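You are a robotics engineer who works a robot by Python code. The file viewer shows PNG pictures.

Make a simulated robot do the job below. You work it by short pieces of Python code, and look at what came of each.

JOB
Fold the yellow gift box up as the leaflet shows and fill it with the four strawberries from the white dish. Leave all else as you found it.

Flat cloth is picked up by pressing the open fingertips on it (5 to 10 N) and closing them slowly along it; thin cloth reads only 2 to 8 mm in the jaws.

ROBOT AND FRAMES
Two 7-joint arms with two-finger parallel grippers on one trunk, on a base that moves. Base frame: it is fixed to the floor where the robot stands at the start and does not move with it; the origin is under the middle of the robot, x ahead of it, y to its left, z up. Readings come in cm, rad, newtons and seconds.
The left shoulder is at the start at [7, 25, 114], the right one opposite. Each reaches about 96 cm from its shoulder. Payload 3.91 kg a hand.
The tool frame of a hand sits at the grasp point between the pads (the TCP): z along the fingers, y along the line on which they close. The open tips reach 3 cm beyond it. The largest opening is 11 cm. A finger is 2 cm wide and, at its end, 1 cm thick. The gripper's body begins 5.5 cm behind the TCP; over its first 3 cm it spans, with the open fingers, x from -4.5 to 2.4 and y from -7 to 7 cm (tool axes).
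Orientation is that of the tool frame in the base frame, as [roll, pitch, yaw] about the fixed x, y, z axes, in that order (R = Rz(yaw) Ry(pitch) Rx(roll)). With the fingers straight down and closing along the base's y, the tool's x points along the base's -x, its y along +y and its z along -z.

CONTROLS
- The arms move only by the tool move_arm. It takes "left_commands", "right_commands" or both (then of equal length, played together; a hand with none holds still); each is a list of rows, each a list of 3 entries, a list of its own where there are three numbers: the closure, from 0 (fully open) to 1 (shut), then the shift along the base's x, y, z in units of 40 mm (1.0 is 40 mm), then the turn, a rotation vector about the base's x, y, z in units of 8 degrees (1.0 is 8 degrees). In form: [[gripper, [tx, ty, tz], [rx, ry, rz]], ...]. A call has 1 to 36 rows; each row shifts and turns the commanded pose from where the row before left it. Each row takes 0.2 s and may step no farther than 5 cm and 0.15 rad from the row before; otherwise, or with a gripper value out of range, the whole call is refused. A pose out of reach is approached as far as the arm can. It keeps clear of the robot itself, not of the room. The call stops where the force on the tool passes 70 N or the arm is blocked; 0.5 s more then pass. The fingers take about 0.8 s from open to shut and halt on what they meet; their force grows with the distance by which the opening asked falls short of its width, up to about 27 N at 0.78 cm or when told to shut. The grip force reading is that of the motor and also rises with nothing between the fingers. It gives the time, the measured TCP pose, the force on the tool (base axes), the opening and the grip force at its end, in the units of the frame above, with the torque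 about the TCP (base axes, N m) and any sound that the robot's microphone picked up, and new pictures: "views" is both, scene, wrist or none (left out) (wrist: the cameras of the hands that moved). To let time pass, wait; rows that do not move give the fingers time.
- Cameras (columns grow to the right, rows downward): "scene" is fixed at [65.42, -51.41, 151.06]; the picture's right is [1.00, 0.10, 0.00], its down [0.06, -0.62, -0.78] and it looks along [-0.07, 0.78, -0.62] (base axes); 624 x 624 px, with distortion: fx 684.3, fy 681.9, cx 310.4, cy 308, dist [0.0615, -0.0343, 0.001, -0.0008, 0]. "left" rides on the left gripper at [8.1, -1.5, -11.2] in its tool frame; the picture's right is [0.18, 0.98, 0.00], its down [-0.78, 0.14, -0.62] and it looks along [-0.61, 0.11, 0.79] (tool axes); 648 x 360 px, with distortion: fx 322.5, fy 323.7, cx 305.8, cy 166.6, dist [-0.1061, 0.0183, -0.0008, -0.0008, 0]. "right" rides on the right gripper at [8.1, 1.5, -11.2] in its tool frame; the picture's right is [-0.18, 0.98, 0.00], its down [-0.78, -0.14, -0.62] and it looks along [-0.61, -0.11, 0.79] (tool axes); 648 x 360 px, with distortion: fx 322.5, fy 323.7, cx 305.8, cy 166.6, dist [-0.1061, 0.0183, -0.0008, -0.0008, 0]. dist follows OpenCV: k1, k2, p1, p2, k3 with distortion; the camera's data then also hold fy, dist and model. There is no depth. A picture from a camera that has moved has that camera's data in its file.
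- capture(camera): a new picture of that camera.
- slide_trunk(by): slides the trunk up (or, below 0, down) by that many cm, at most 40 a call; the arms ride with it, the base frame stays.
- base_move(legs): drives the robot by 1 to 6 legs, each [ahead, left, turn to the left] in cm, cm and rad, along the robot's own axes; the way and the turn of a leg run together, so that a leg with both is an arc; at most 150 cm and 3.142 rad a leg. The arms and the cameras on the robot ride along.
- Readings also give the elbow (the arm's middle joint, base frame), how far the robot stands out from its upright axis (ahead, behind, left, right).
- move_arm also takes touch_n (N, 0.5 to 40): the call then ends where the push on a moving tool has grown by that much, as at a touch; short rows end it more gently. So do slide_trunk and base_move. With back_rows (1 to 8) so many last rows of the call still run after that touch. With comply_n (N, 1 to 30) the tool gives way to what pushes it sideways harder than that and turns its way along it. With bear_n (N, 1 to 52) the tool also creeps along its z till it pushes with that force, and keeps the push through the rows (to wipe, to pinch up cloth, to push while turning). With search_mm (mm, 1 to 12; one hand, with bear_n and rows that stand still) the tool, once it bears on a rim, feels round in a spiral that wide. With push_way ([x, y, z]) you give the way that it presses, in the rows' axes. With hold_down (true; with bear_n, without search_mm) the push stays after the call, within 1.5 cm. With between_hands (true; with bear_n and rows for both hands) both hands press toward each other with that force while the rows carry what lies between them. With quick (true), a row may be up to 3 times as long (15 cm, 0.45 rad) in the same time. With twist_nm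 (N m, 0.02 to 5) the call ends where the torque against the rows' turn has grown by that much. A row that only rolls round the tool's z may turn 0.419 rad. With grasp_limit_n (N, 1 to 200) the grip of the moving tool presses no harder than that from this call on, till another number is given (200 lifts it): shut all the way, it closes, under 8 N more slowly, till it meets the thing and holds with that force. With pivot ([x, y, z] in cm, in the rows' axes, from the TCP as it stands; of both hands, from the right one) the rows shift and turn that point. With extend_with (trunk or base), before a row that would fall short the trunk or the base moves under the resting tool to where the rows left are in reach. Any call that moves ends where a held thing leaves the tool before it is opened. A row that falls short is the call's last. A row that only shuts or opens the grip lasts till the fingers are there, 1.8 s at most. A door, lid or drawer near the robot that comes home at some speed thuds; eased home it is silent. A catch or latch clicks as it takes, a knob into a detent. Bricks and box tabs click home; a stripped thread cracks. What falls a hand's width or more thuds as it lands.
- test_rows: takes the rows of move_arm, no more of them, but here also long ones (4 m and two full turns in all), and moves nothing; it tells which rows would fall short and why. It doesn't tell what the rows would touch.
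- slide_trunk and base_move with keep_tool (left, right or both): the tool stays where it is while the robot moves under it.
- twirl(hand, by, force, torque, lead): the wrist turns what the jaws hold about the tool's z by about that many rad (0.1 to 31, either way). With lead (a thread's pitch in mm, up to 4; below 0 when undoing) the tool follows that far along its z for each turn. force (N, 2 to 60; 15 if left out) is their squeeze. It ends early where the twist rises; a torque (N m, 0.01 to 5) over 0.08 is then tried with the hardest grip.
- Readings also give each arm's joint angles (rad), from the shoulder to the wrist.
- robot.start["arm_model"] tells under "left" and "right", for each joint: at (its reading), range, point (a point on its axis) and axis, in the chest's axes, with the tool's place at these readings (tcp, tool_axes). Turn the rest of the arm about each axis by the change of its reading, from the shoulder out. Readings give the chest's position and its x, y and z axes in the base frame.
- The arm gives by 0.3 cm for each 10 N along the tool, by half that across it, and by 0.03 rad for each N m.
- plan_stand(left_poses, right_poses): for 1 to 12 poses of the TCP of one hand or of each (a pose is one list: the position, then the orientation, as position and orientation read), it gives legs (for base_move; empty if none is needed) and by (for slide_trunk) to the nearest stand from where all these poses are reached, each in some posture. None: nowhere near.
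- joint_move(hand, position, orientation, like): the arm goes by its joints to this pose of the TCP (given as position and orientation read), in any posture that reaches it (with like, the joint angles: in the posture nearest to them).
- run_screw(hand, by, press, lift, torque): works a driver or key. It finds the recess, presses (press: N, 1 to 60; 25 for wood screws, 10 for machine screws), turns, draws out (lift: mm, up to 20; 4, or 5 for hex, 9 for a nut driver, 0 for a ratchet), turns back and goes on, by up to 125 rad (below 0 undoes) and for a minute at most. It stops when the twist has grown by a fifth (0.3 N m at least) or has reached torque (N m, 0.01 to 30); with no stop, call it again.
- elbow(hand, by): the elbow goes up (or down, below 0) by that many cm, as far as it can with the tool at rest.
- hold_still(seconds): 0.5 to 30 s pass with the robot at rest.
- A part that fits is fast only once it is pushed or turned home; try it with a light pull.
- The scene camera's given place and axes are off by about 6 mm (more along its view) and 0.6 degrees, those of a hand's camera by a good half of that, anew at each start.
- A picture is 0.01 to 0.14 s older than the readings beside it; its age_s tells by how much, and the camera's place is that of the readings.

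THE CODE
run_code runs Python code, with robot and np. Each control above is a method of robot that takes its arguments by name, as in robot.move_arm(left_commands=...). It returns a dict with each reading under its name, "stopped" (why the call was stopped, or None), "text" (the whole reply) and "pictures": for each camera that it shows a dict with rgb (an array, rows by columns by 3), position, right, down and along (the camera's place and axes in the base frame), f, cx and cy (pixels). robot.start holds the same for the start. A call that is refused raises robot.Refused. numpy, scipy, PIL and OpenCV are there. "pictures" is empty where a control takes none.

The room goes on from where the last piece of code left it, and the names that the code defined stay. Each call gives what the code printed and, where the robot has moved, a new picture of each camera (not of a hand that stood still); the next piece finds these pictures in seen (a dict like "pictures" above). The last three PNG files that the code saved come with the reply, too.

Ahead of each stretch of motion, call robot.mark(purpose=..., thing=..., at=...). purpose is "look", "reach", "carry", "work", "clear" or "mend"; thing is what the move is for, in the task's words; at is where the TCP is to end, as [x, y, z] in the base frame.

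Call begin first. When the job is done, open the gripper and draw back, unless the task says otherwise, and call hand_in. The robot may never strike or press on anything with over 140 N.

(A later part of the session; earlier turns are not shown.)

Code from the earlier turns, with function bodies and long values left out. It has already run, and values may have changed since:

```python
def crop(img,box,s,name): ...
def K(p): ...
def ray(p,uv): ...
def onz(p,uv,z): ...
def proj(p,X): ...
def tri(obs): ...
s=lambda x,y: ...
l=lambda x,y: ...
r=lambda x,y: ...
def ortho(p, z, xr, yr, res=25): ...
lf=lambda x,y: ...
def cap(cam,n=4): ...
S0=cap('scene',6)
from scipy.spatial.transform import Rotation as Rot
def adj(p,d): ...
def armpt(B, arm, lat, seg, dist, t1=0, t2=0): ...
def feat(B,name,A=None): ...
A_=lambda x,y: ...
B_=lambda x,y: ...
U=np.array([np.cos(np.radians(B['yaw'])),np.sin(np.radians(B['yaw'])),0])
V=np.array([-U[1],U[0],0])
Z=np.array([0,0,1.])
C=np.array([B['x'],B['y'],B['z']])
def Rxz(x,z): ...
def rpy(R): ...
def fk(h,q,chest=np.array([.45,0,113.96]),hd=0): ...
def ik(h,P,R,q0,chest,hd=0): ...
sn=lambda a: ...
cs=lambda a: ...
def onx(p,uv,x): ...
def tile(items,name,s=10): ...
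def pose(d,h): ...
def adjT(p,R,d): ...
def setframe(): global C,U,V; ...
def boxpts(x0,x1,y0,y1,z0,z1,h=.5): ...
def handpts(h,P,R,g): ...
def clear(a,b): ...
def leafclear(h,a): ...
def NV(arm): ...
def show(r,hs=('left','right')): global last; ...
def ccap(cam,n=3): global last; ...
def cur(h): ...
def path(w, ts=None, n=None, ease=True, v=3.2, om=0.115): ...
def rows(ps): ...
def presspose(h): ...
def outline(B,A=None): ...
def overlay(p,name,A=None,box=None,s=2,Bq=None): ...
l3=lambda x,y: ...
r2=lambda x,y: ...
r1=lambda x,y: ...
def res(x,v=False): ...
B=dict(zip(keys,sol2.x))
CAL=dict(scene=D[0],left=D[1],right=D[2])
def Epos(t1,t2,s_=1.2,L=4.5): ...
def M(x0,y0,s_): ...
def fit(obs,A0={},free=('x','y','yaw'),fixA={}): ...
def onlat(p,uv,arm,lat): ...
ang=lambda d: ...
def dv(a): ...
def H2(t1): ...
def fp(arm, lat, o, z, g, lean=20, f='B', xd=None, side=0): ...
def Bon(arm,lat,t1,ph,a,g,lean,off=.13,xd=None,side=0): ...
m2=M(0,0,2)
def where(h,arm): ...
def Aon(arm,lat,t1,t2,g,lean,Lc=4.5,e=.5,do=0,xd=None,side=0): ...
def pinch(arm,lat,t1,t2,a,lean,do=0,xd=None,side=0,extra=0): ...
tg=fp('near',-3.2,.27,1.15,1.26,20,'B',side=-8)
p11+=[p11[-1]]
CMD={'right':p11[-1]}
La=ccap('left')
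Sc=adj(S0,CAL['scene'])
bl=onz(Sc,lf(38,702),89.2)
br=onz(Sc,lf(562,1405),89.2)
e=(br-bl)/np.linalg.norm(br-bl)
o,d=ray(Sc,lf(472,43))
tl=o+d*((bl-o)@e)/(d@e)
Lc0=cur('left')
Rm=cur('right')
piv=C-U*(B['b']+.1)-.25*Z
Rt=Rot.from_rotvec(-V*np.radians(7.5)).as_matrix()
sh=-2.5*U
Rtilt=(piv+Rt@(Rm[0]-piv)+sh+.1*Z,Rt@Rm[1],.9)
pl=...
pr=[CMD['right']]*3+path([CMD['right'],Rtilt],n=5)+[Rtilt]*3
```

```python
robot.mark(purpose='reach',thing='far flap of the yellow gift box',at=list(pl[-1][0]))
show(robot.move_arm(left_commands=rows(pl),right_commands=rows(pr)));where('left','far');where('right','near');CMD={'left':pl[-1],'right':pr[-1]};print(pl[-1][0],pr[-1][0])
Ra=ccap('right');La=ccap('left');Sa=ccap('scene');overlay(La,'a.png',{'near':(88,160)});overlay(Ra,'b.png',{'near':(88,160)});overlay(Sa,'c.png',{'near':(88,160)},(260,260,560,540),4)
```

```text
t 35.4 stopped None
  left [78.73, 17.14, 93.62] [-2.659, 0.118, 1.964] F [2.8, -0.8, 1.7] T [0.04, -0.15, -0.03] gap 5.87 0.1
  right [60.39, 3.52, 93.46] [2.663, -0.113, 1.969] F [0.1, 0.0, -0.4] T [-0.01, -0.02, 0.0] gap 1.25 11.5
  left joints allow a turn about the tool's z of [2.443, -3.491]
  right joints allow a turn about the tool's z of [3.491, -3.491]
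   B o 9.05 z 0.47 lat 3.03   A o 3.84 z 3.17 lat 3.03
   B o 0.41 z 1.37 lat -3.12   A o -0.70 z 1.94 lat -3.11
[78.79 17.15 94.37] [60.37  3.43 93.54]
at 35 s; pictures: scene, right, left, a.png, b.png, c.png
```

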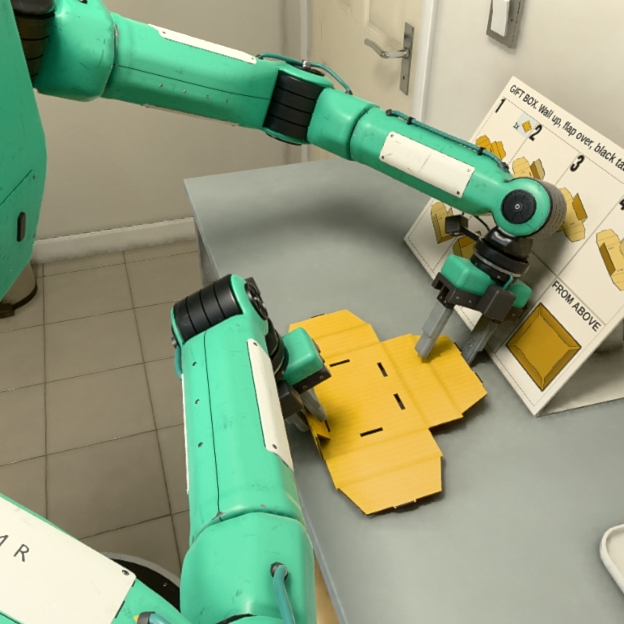

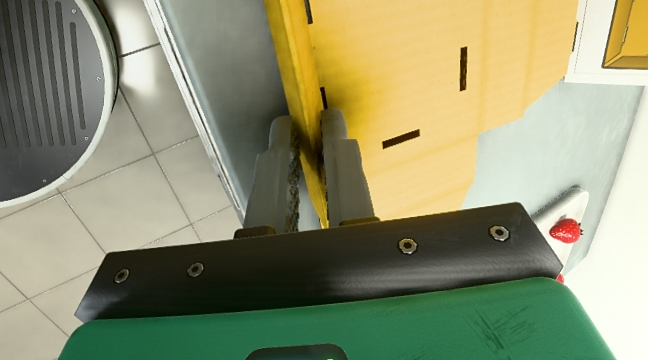

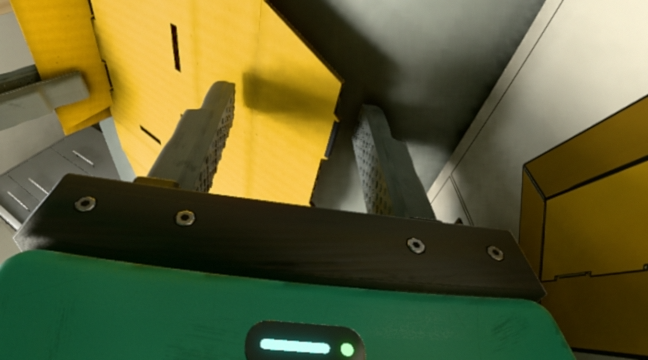

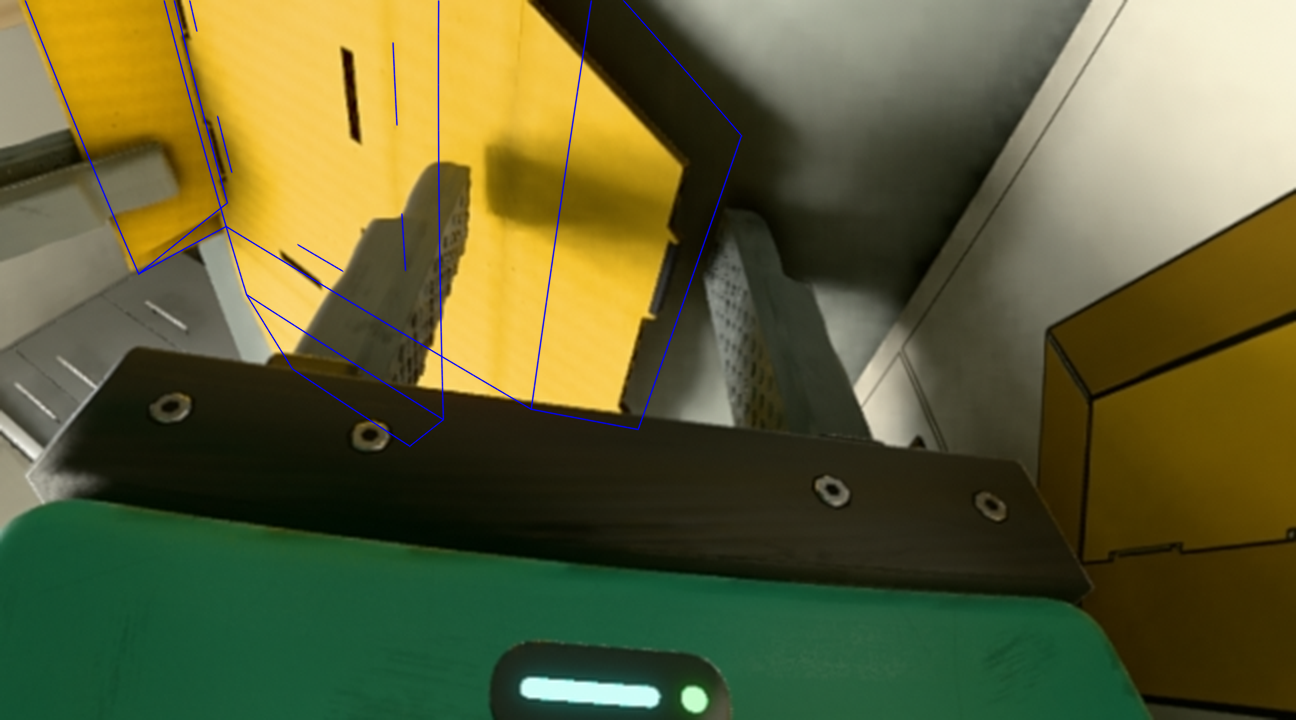

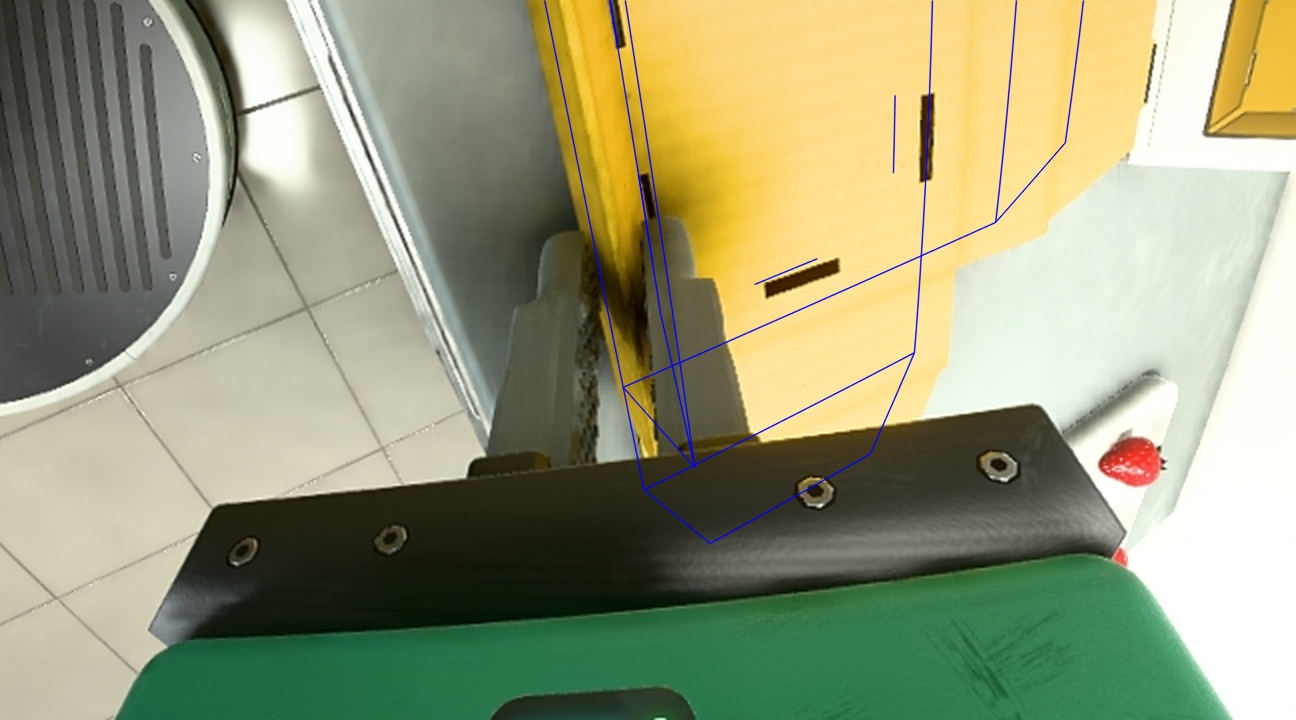

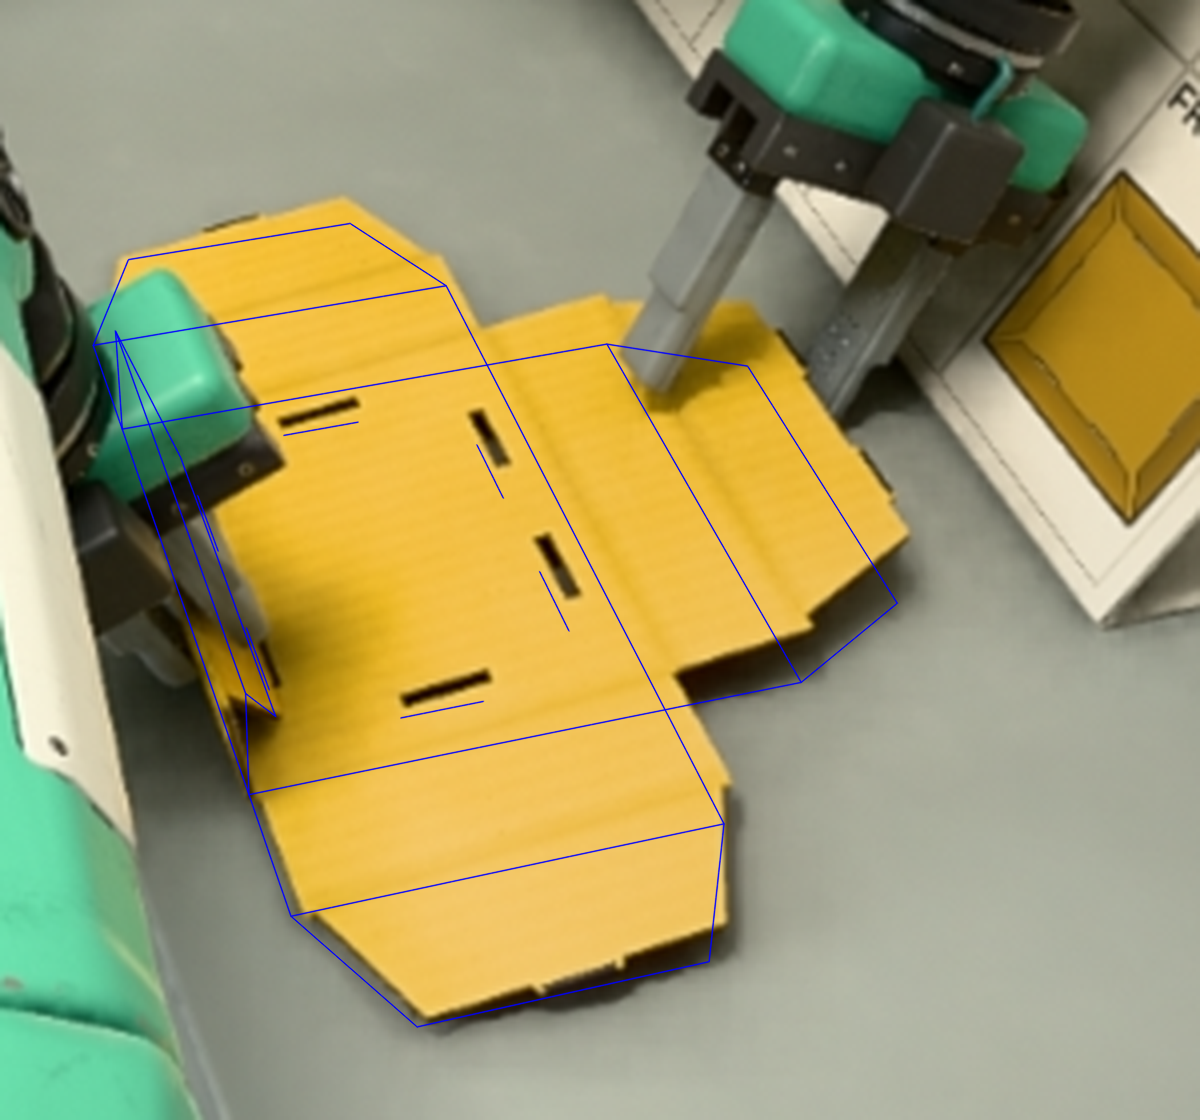

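```python
print(onlat(La,m2(684,168),'far',5.69),onlat(La,m2(674,243),'far',4.1),onlat(La,m2(654,316),'far',1.9),onlat(La,m2(722,209),'far',4.0),onlat(La,m2(351,94),'far',2.98))
m=M(260,260,4)
for ob in([(La,m2(684,168)),(Sa,m(750,301))],[(La,m2(351,94)),(Sa,m(490,438))],[(Ra,m2(926,138)),(Sa,m(557,567))],[(Ra,m2(1134,150)),(Sa,m(909,535))]):
    X,e=tri(ob);print((X-C)@U-B['b'],(X-C)@V,X[2]-C[2],np.round(e,2))
```

```text
[8.18 2.28] [8.5  2.54] [8.56 2.52] [8.82 0.41] [-2.15  1.25]
8.364980330488713 5.956537733182559 2.7738081278744744 [0.06 0.06]
-1.7915562117656538 3.1187119517623585 1.474089330218078 [0.1 0.1]
-1.6400544129784747 -2.8537438807681657 1.3345764483066347 [0.03 0.03]
8.613763751170495 -5.477290437650596 2.7785880569142876 [0. 0.]
at 35 s; pictures: none, as the robot has not moved
```

```python
a=cur('left');a=(a[0]-.1*Z,a[1],6.)
tL=fp('far',3,7.9,.8,6,27,side=8)
pl=path([a,tL],n=2,ease=False)+[tL]*8
r0=CMD['right']
pr=[r0]*2+path([r0,fp('near',-3.3,-2.3,3.0,4.2,22,'A',side=-12),fp('near',-4,-3.8,1.6,5,-2,'A',side=-40)],ts=[0,1.5,7],n=8)
print([round(float(np.linalg.norm(r_[2])*8),1) for r_ in rows(pr)],[round(p[2],1) for p in pr])
t=robot.test_rows(left_commands=rows(pl),right_commands=rows(pr))['text'];print(t)
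robot.mark(purpose='reach',thing='far flap of the yellow gift box',at=list(tL[0]))
show(robot.move_arm(left_commands=rows(pl),right_commands=rows(pr)));where('left','far');where('right','near');CMD={'left':pl[-1],'right':pr[-1]};print(pl[-1][0],pr[-1][0])
```

```text
[0.0, 0.0, 2.2, 4.8, 5.4, 5.9, 6.5, 7.1, 7.8, 4.1] [0.9, 0.9, np.float64(0.9), np.float64(2.3), np.float64(4.2), np.float64(4.5), np.float64(4.7), np.float64(4.9), np.float64(5.0), np.float64(5.0), np.float64(5.0)]
every row is in reach
t 37.8 stopped None
  left [77.51, 16.69, 93.97] [-2.669, 0.123, 1.965] F [1.5, 1.1, -0.3] T [0.03, -0.03, 0.01] gap 5.9 1.0
  right [63.59, 2.16, 93.15] [-3.098, -0.696, 1.874] F [-0.5, -0.8, -0.1] T [-0.01, 0.0, 0.02] gap 4.95 0.9
  left joints allow a turn about the tool's z of [2.443, -3.491]
  right joints allow a turn about the tool's z of [3.665, -2.269]
   B o 7.80 z 0.82 lat 2.98   A o 2.54 z 3.49 lat 2.98
   B o 1.14 z 1.76 lat -3.96   A o -3.81 z 1.59 lat -3.96
[77.56 16.73 93.97] [63.57  2.11 93.16]
at 38 s; pictures: scene, right, left
```

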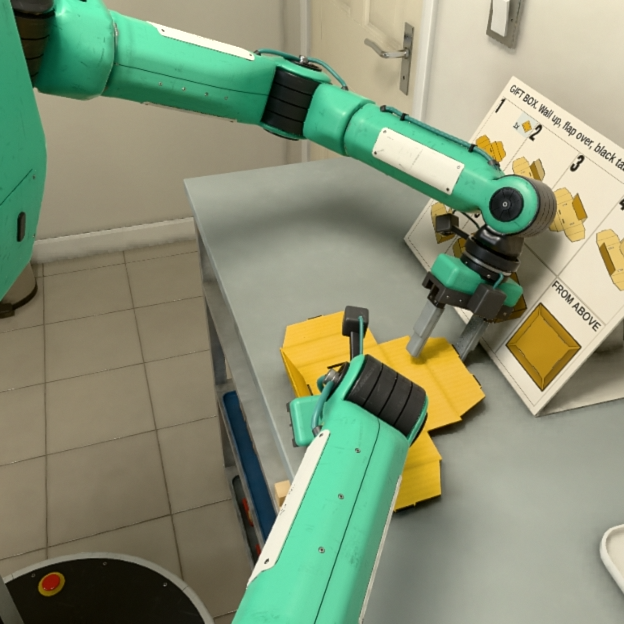

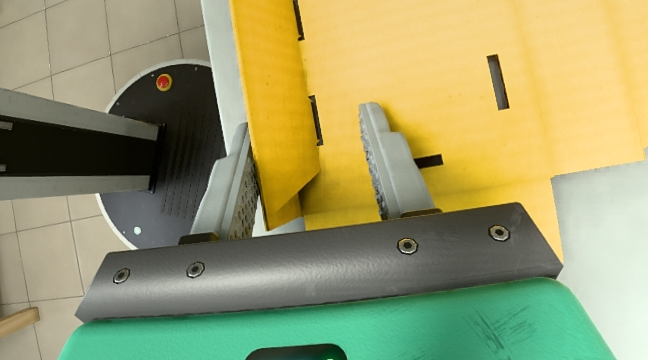

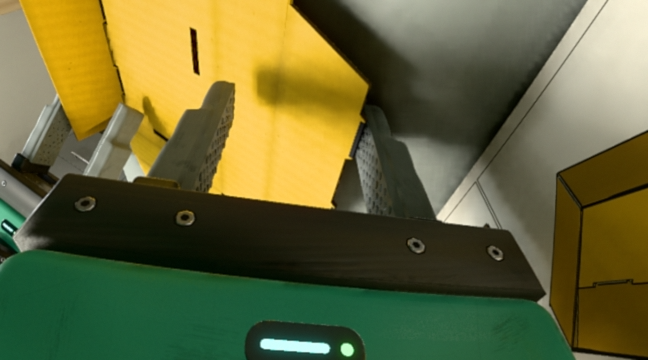

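```python
c=1-5/11
robot.mark(purpose='work',thing='yellow gift box',at=list(CMD['right'][0]-Z))
show(robot.move_arm(right_commands=[[c,[0,0,-.08],[0,0,0]]]*2+[[c,[0,0,0],[0,0,0]]]*2,bear_n=18,push_way=[0,0,-1],hold_down=True));where('left','far');where('right','near')
Ra=ccap('right');La=ccap('left');Sa=ccap('scene');A={'near':(88,160),'far':(13,2)};overlay(La,'a.png',A);overlay(Ra,'b.png',A);overlay(Sa,'c.png',A,(260,260,560,540),4)
```

```text
t 38.7 stopped None
  left [77.38, 16.66, 93.91] [-2.669, 0.121, 1.965] F [1.1, 1.4, -1.5] T [0.05, 0.01, 0.03] gap 5.9 1.6
  right [63.66, 2.08, 92.2] [-3.114, -0.701, 1.884] F [-0.5, -2.9, 15.8] T [0.23, -0.31, -0.07] gap 4.84 0.0
  left_mean force [1.22, 0.66, -1.92]
  right_mean force [-1.19, -2.94, 12.25]
  right_still pressing with 18
  right joints allow a turn about the tool's z of [3.665, -2.269]
   B o 7.67 z 0.76 lat 3.01   A o 2.41 z 3.43 lat 3.00
   B o 1.01 z 0.79 lat -4.05   A o -3.83 z 0.68 lat -4.05
at 39 s; pictures: scene, right, a.png, b.png, c.png
```

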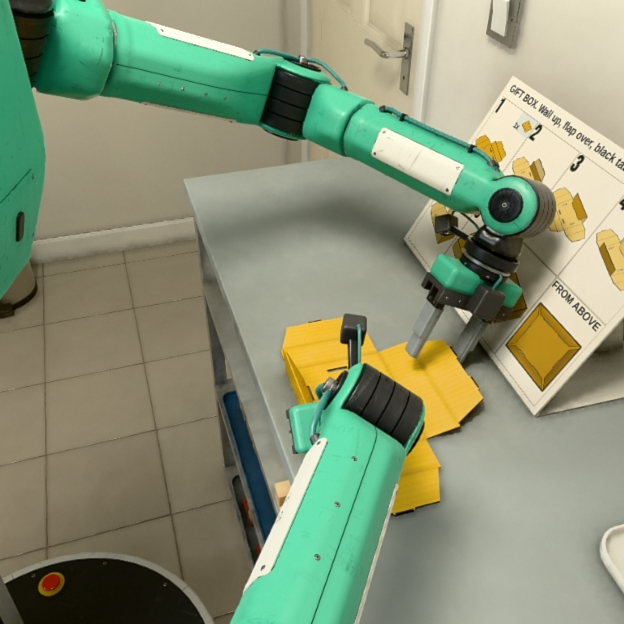

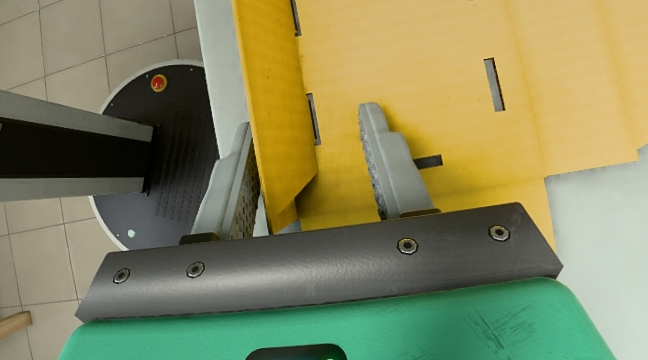

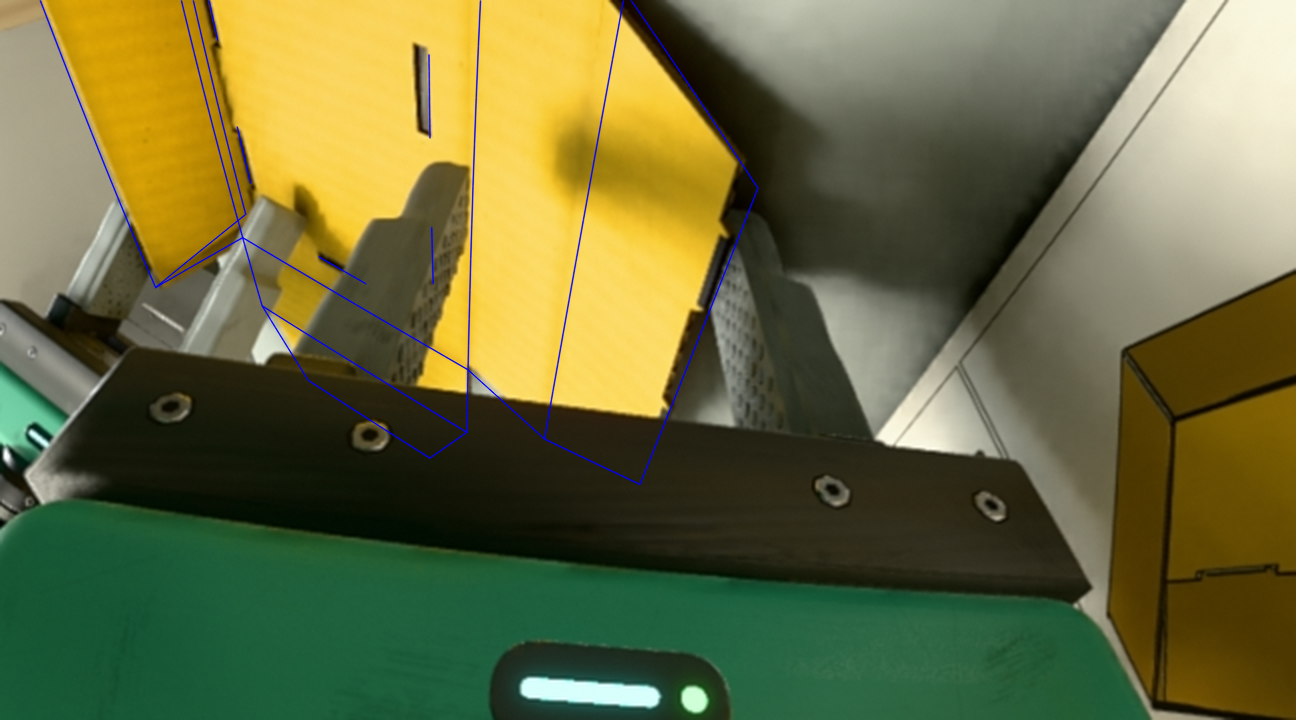

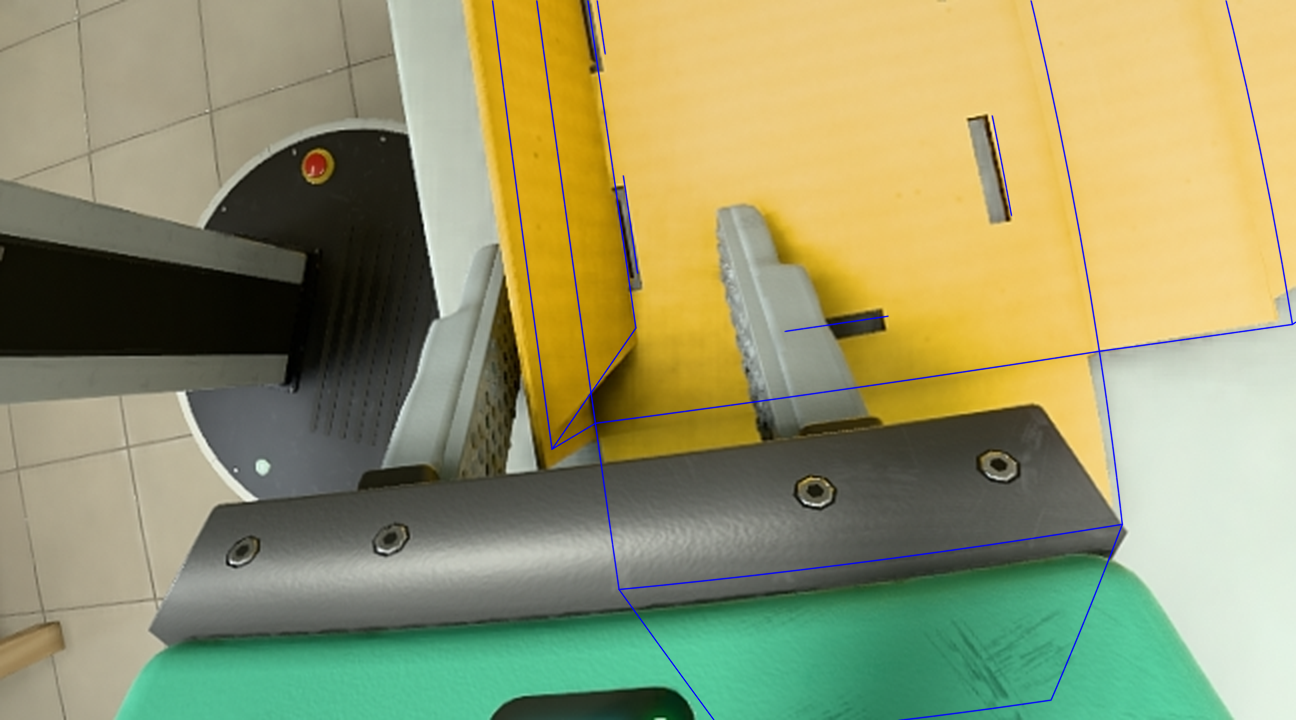

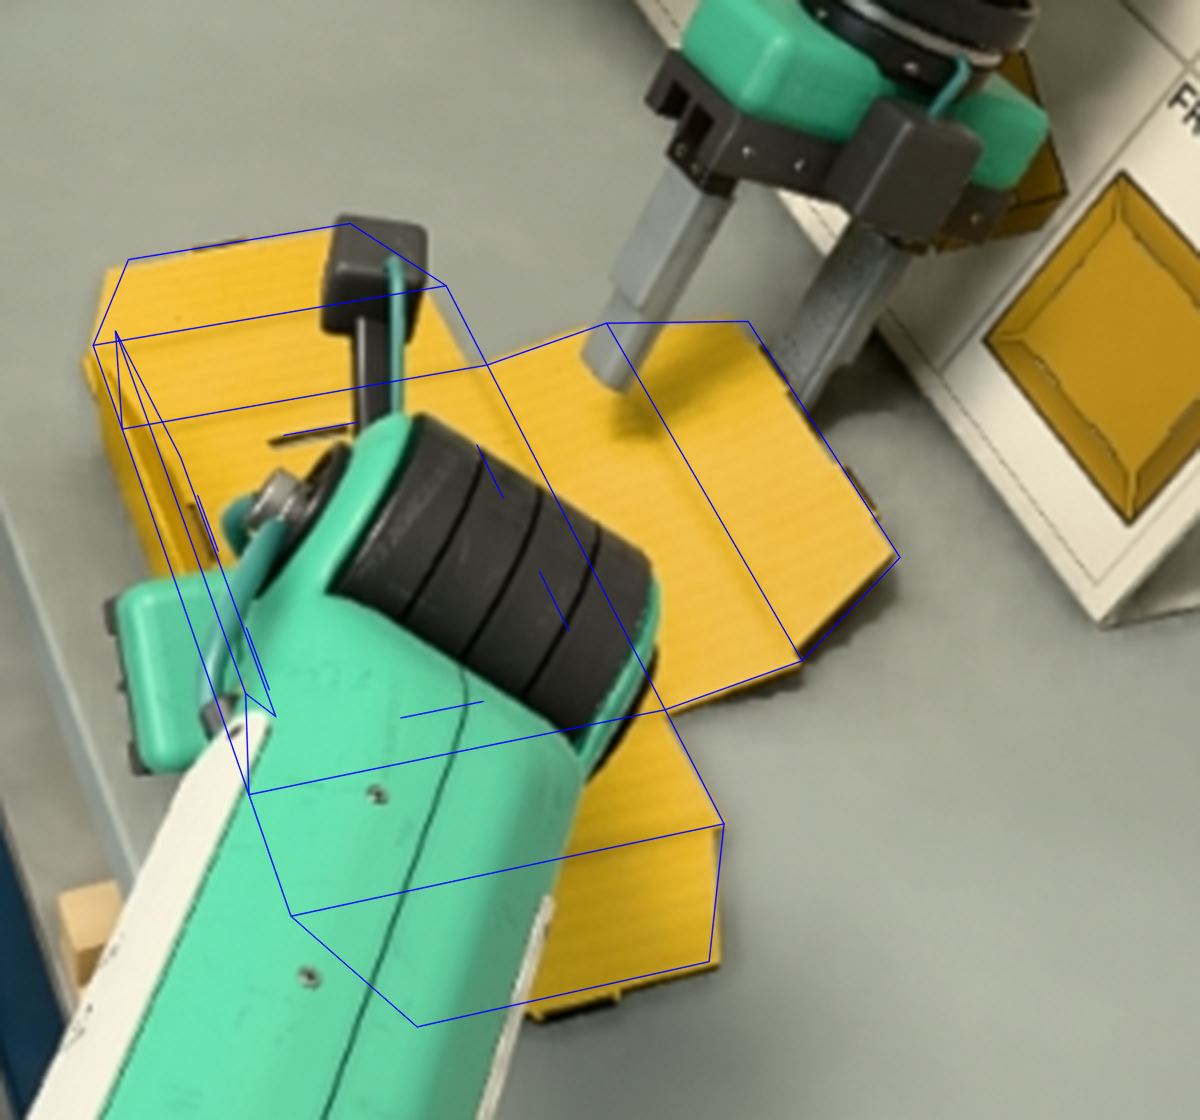

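```python
ob=[(La,{('far','s',1):m2(422,89),('far','f',1):m2(739,166)}),(Ra,{('far','s',-1):m2(989,169),('far','b',-1):m2(1088,354),('far','w',-1):m2(1277,321)}),(Sa,{('far','f',-1):m(895,564),('far','b',-1):m(663,712),('right','f',1):m(717,961),('left','f',1):m(108,270),('far','f',1):m(738,321)})]
Bn,A=fit(ob,{'far':(13,2)});B.update(Bn);setframe();where('left','far')
def Tipon(arm,lat,th,s_,g,lean,xd=None,side=0):
    E=np.array([0,-.125])+8.97*dv(th)+.13*dv(th-90)-s_*dv(90-lean);return fp(arm,lat,E[0],E[1],g,lean,xd=xd,side=side)
a=cur('left');a=(a[0],a[1],6.)
w=[a,Tipon('far',3,26,1.45,6,27,side=10),Tipon('far',3,41,1.8,6,26,side=13),Tipon('far',3.1,56,2.6,6,23,side=15),Bon('far',3.2,71,73,1.5,4.2,17,side=16),Bon('far',3.2,88,90,1.4,2.4,4,side=16),Bon('far',3.2,103,105,1.4,1.4,-10,side=16)]
pa=path(w,ts=[0,2,3.7,5.4,7.2,9.2,11.5],n=13)
w=[pa[-1],Bon('far',3.2,90,102,1.4,.6,-14,.3,side=16),Bon('far',3.2,66,109,1.45,.6,-20,.3,side=16),Bon('far',3.2,48,113,1.5,.6,-24,.3,side=16),Bon('far',3.2,35,116,1.55,.6,-28,.3,side=16)]
pb=path(w,ts=[0,1.5,4,5.8,7.3],n=8);pb=[(p[0],p[1],.6) for p in pb]
pp=pa+pb[1:]
print([round(float(clear(p,cur('right'))),1) for p in pp],min(leafclear('left',p) for p in pp),max(np.linalg.norm(r_[2])*8 for r_ in rows(pp)))
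print(robot.test_rows(left_commands=rows(pp))['text'])
```

```text
{'x': 66.1, 'y': 9.03, 'yaw': 20.32} {'far': array([9.8, 6.5])} rms 1.09
   B o 8.13 z 0.76 lat 2.81   A o 2.87 z 3.43 lat 2.93
[11.2, 11.2, 11.2, 11.0, 10.7, 10.2, 9.6, 9.1, 8.4, 7.9, 6.9, 6.2, 5.7, 5.7, 5.7, 5.9, 6.0, 6.2, 6.3, 6.5, 6.7, 6.8] 3.3047497121969145 6.755740027813506
every row is in reach
at 39 s; pictures: scene
```

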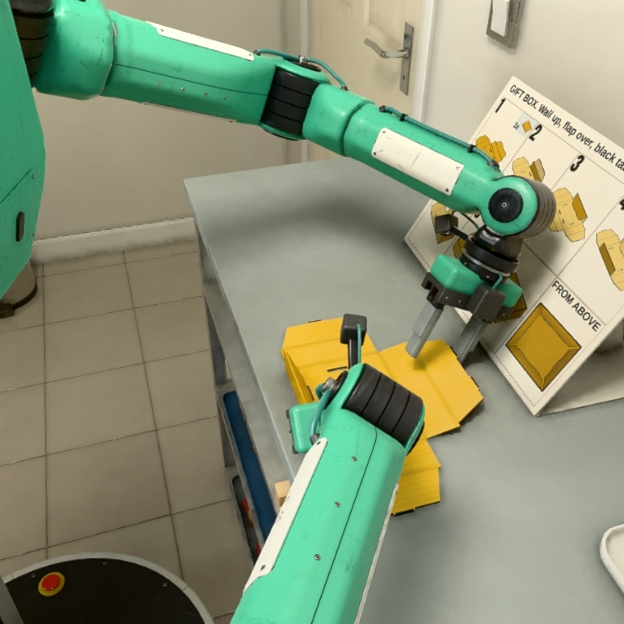

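```python
import re
def run(h,pp):
    for k in range(3):
        r_=robot.move_arm(**{h+'_commands':rows(pp)});show(r_)
        if r_['stopped'] and 'left the tool' in r_['stopped']:
            c=cur(h);n=int(re.search(r'row (\d+)',r_['stopped']).group(1)) if 'row' in r_['stopped'] else len(pp)-1
            pp=[(c[0],c[1],pp[n][2])]+pp[n:]
        else:break
    CMD[h]=cur(h) if r_['stopped'] else pp[-1]
robot.mark(purpose='work',thing='far wall of the yellow gift box',at=list(pp[-1][0]))
run('left',pp);where('left','far');print(pp[-1][0])
def look(A,box=None):
    global Ra,La
    Ra=ccap('right');La=ccap('left');overlay(La,'a.png',A);overlay(Ra,'b.png',A)
look({'near':(88,160),'far':(37,76)})
```

```text
t 43.4 stopped None
  left [72.2, 15.62, 95.81] [2.64, 0.25, 1.794] F [-0.7, 1.3, 4.6] T [-0.11, 0.08, 0.02] gap 0.66 3.8
  right [63.57, 2.26, 92.33] [-3.117, -0.704, 1.89] F [-3.7, -1.4, 17.1] T [0.28, -0.29, 0.01] gap 5.06 0.1
  right_still pressing with 18
  left joints allow a turn about the tool's z of [3.84, -4.189]
   B o 3.18 z 4.25 lat 3.25   A o 2.60 z 3.94 lat 3.25
[72.23 15.57 95.47]
at 43 s; pictures: scene, left, a.png, b.png
```

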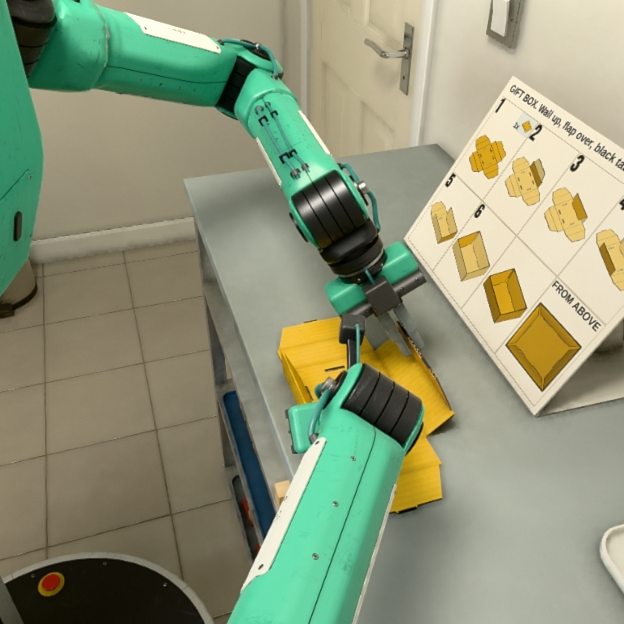

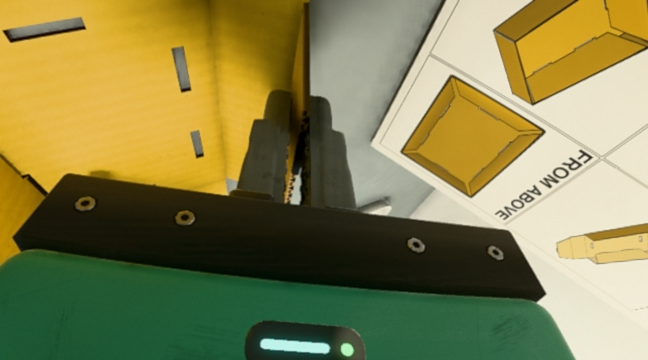

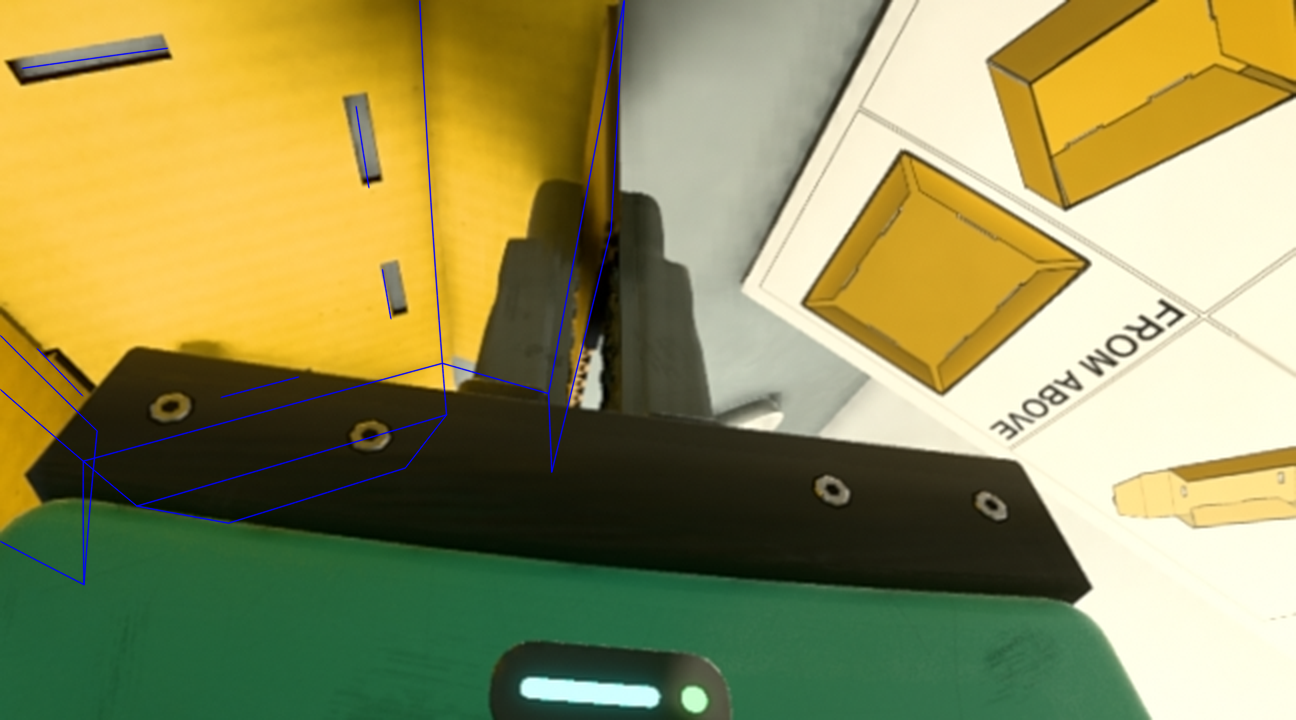

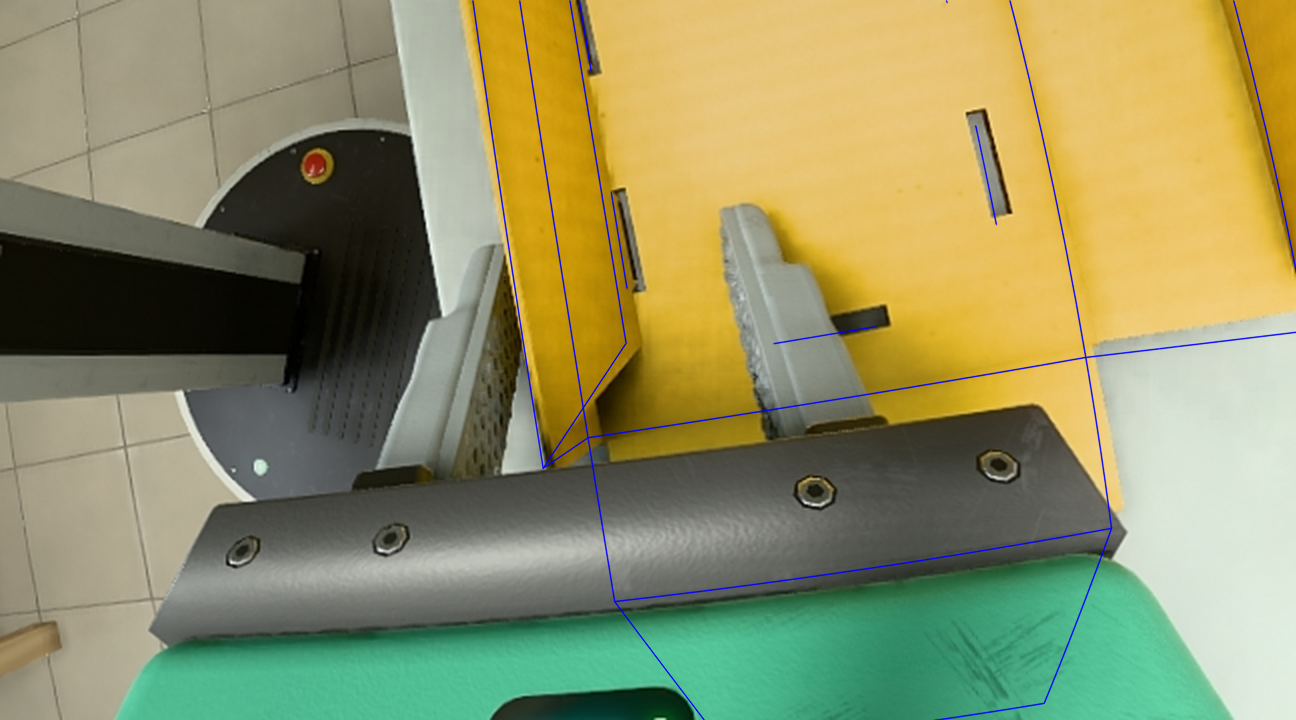

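```python
ob=[(La,{('far','s',1):m2(363,139),('far','s',-1):m2(394,288),('left','s',0):m2(90,60)}),(Ra,{('far','s',-1):m2(989,163),('far','b',-1):m2(1095,345)})]
Bn,A=fit(ob);B.update(Bn);setframe();where('left','far')
w=[CMD['left'],fp('far',3.2,1.5,4.6,2.6,-21,'A',side=15),fp('far',3.1,1.3,8.3,4,0,'A',side=11)]
pp=path(w,ts=[0,1.5,5],n=5)
robot.mark(purpose='reach',thing='far flap of the yellow gift box',at=list(pp[-1][0]))
run('left',pp);where('left','far');look({'near':(88,160),'far':(52,34)});Sa=ccap('scene');overlay(Sa,'c.png',{'near':(88,160),'far':(52,34)},(260,260,560,540),4)
```

```text
{'x': 66.17, 'y': 9.13, 'yaw': 22.15} {} rms 1.05
   B o 3.18 z 4.25 lat 2.88   A o 2.60 z 3.94 lat 2.90
t 45.5 stopped None
  left [73.95, 16.21, 100.35] [-3.136, 0.193, 1.955] F [0.8, -0.4, -0.2] T [-0.02, 0.0, -0.01] gap 3.95 0.0
  right [63.58, 2.26, 92.33] [-3.117, -0.704, 1.89] F [-3.1, -1.5, 17.5] T [0.3, -0.27, 0.04] gap 5.04 0.1
  right_still pressing with 18
  left joints allow a turn about the tool's z of [2.793, -3.491]
   B o 5.42 z 8.24 lat 3.06   A o 1.47 z 8.26 lat 3.07
at 46 s; pictures: scene, left, a.png, b.png, c.png
```

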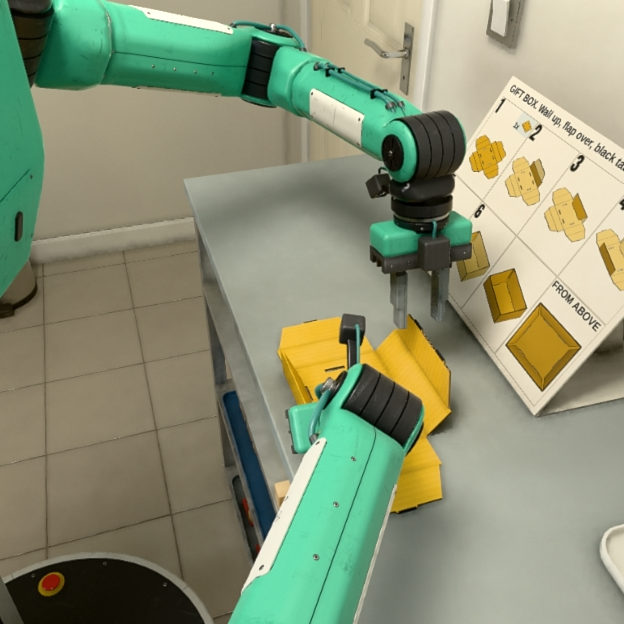

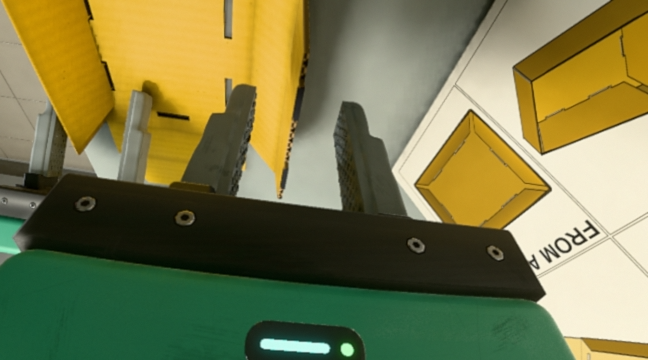

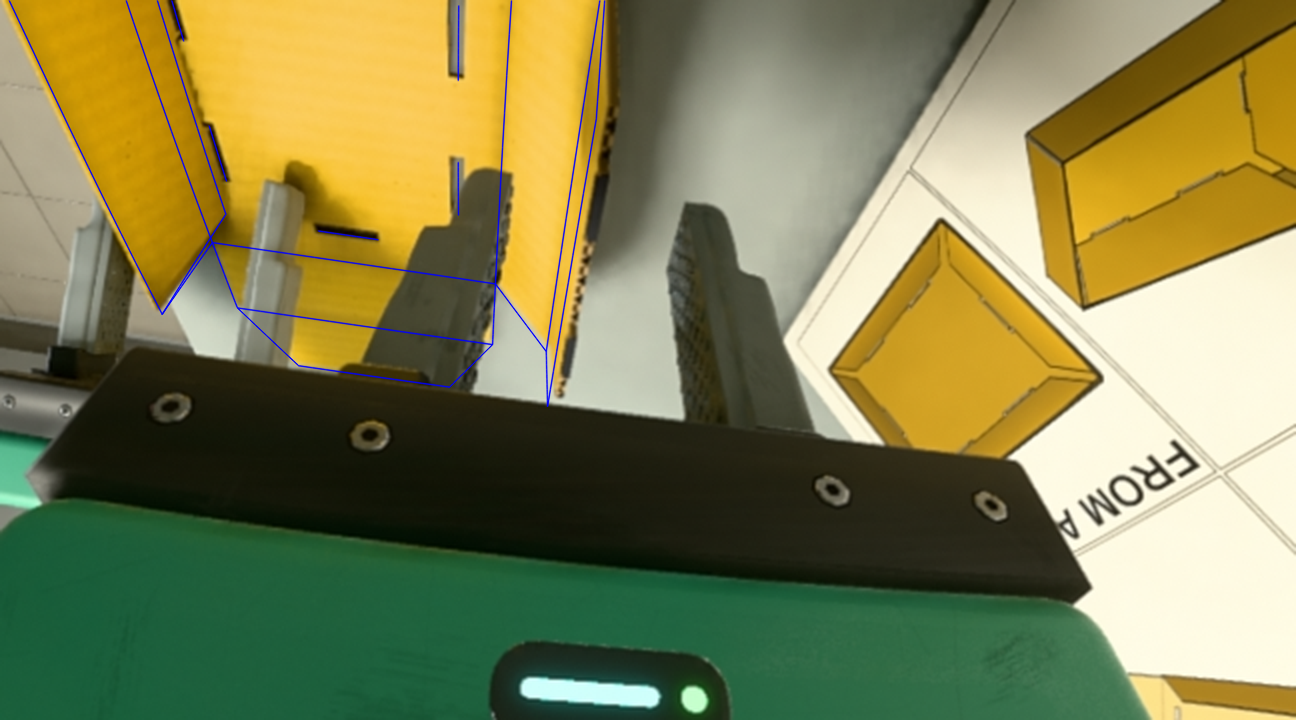

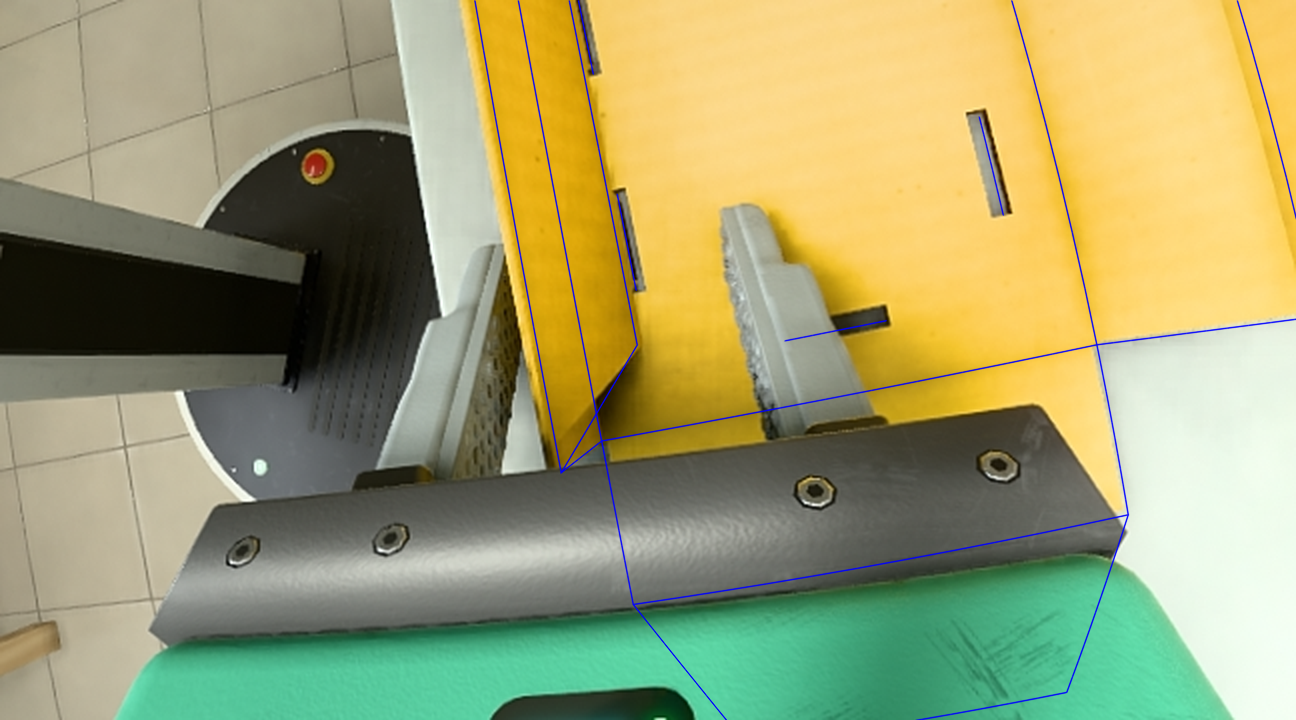

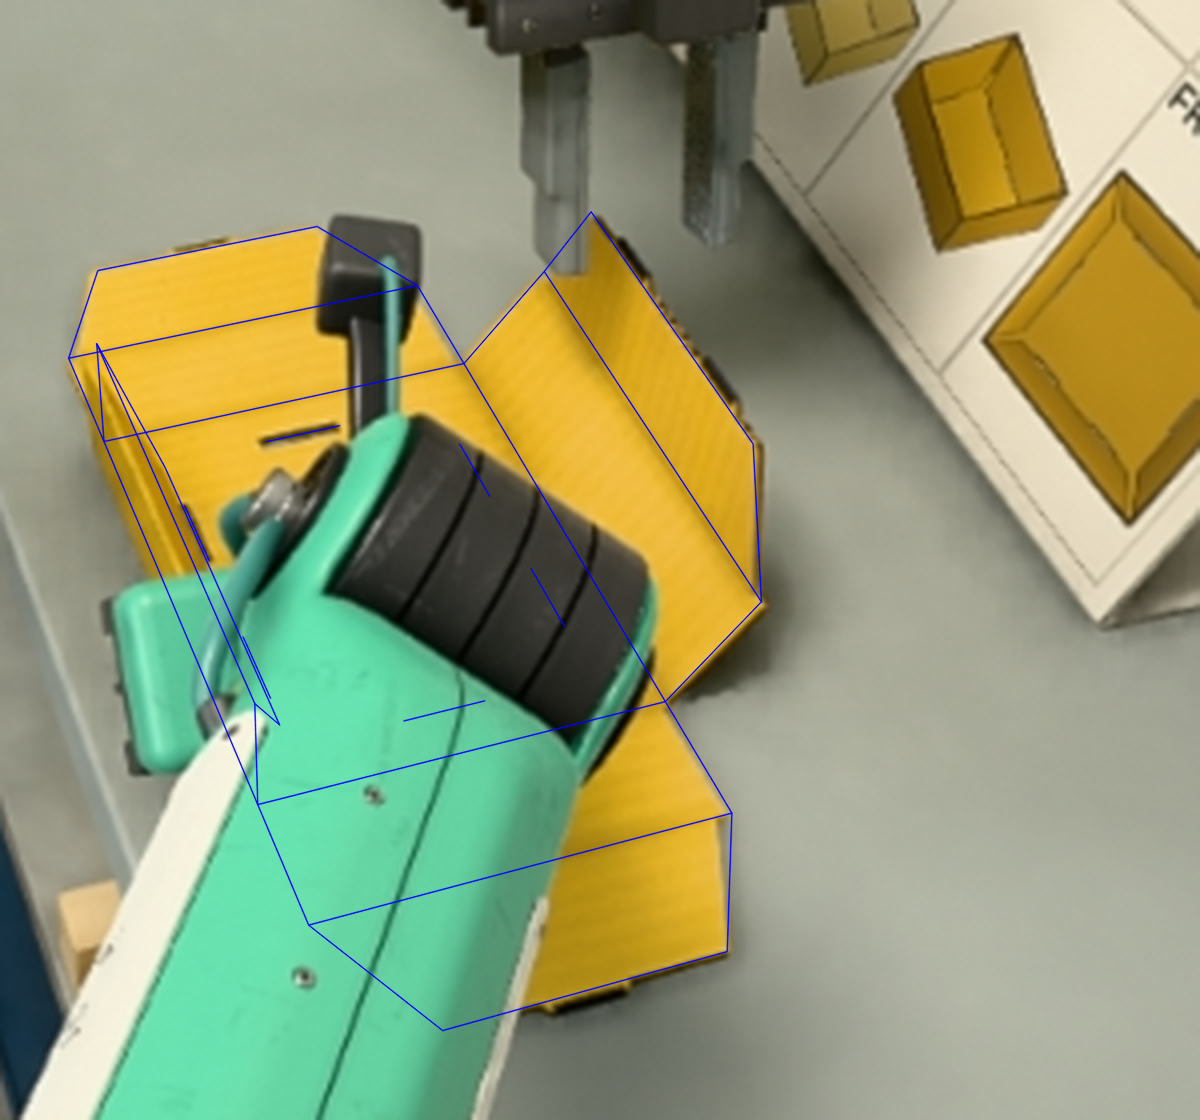

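```python
ob=[(La,{('far','s',-1):m2(457,186),('right','s',0):m2(346,232),('far','b',-1):m2(498,287)}),(Ra,{('far','s',-1):m2(989,163),('far','b',-1):m2(1095,345)}),(Sa,{('right','f',1):m(728,953),('left','f',1):m(92,271),('left','f',-1):m(318,228),('left','s',0):m(298,435),('far','b',-1):m(666,702)})]
Bn,A=fit(ob);B.update(Bn);setframe();where('left','far')
print('tab',onlat(La,m2(602,177),'far',4.1),onlat(La,m2(591,241),'far',1.9),'corner',onlat(La,m2(559,396),'far',-5.69),'h2',onlat(La,m2(547,350),'far',-7.95))
print('fingers',onlat(La,m2(513,173),'far',4.1),onlat(La,m2(684,203),'far',4.1))
crop(La['rgb'],(200,20,420,220),6,'a.png')
```

```text
{'x': 66.11, 'y': 9.14, 'yaw': 22.31} {} rms 0.81
   B o 5.48 z 8.24 lat 3.00   A o 1.53 z 8.26 lat 3.02
tab [3.42 7.62] [3.46 7.44] corner [3.37 7.2 ] h2 [2.74 3.39]
fingers [1.35 8.02] [5.41 8.1 ]
at 46 s; pictures: a.png
```

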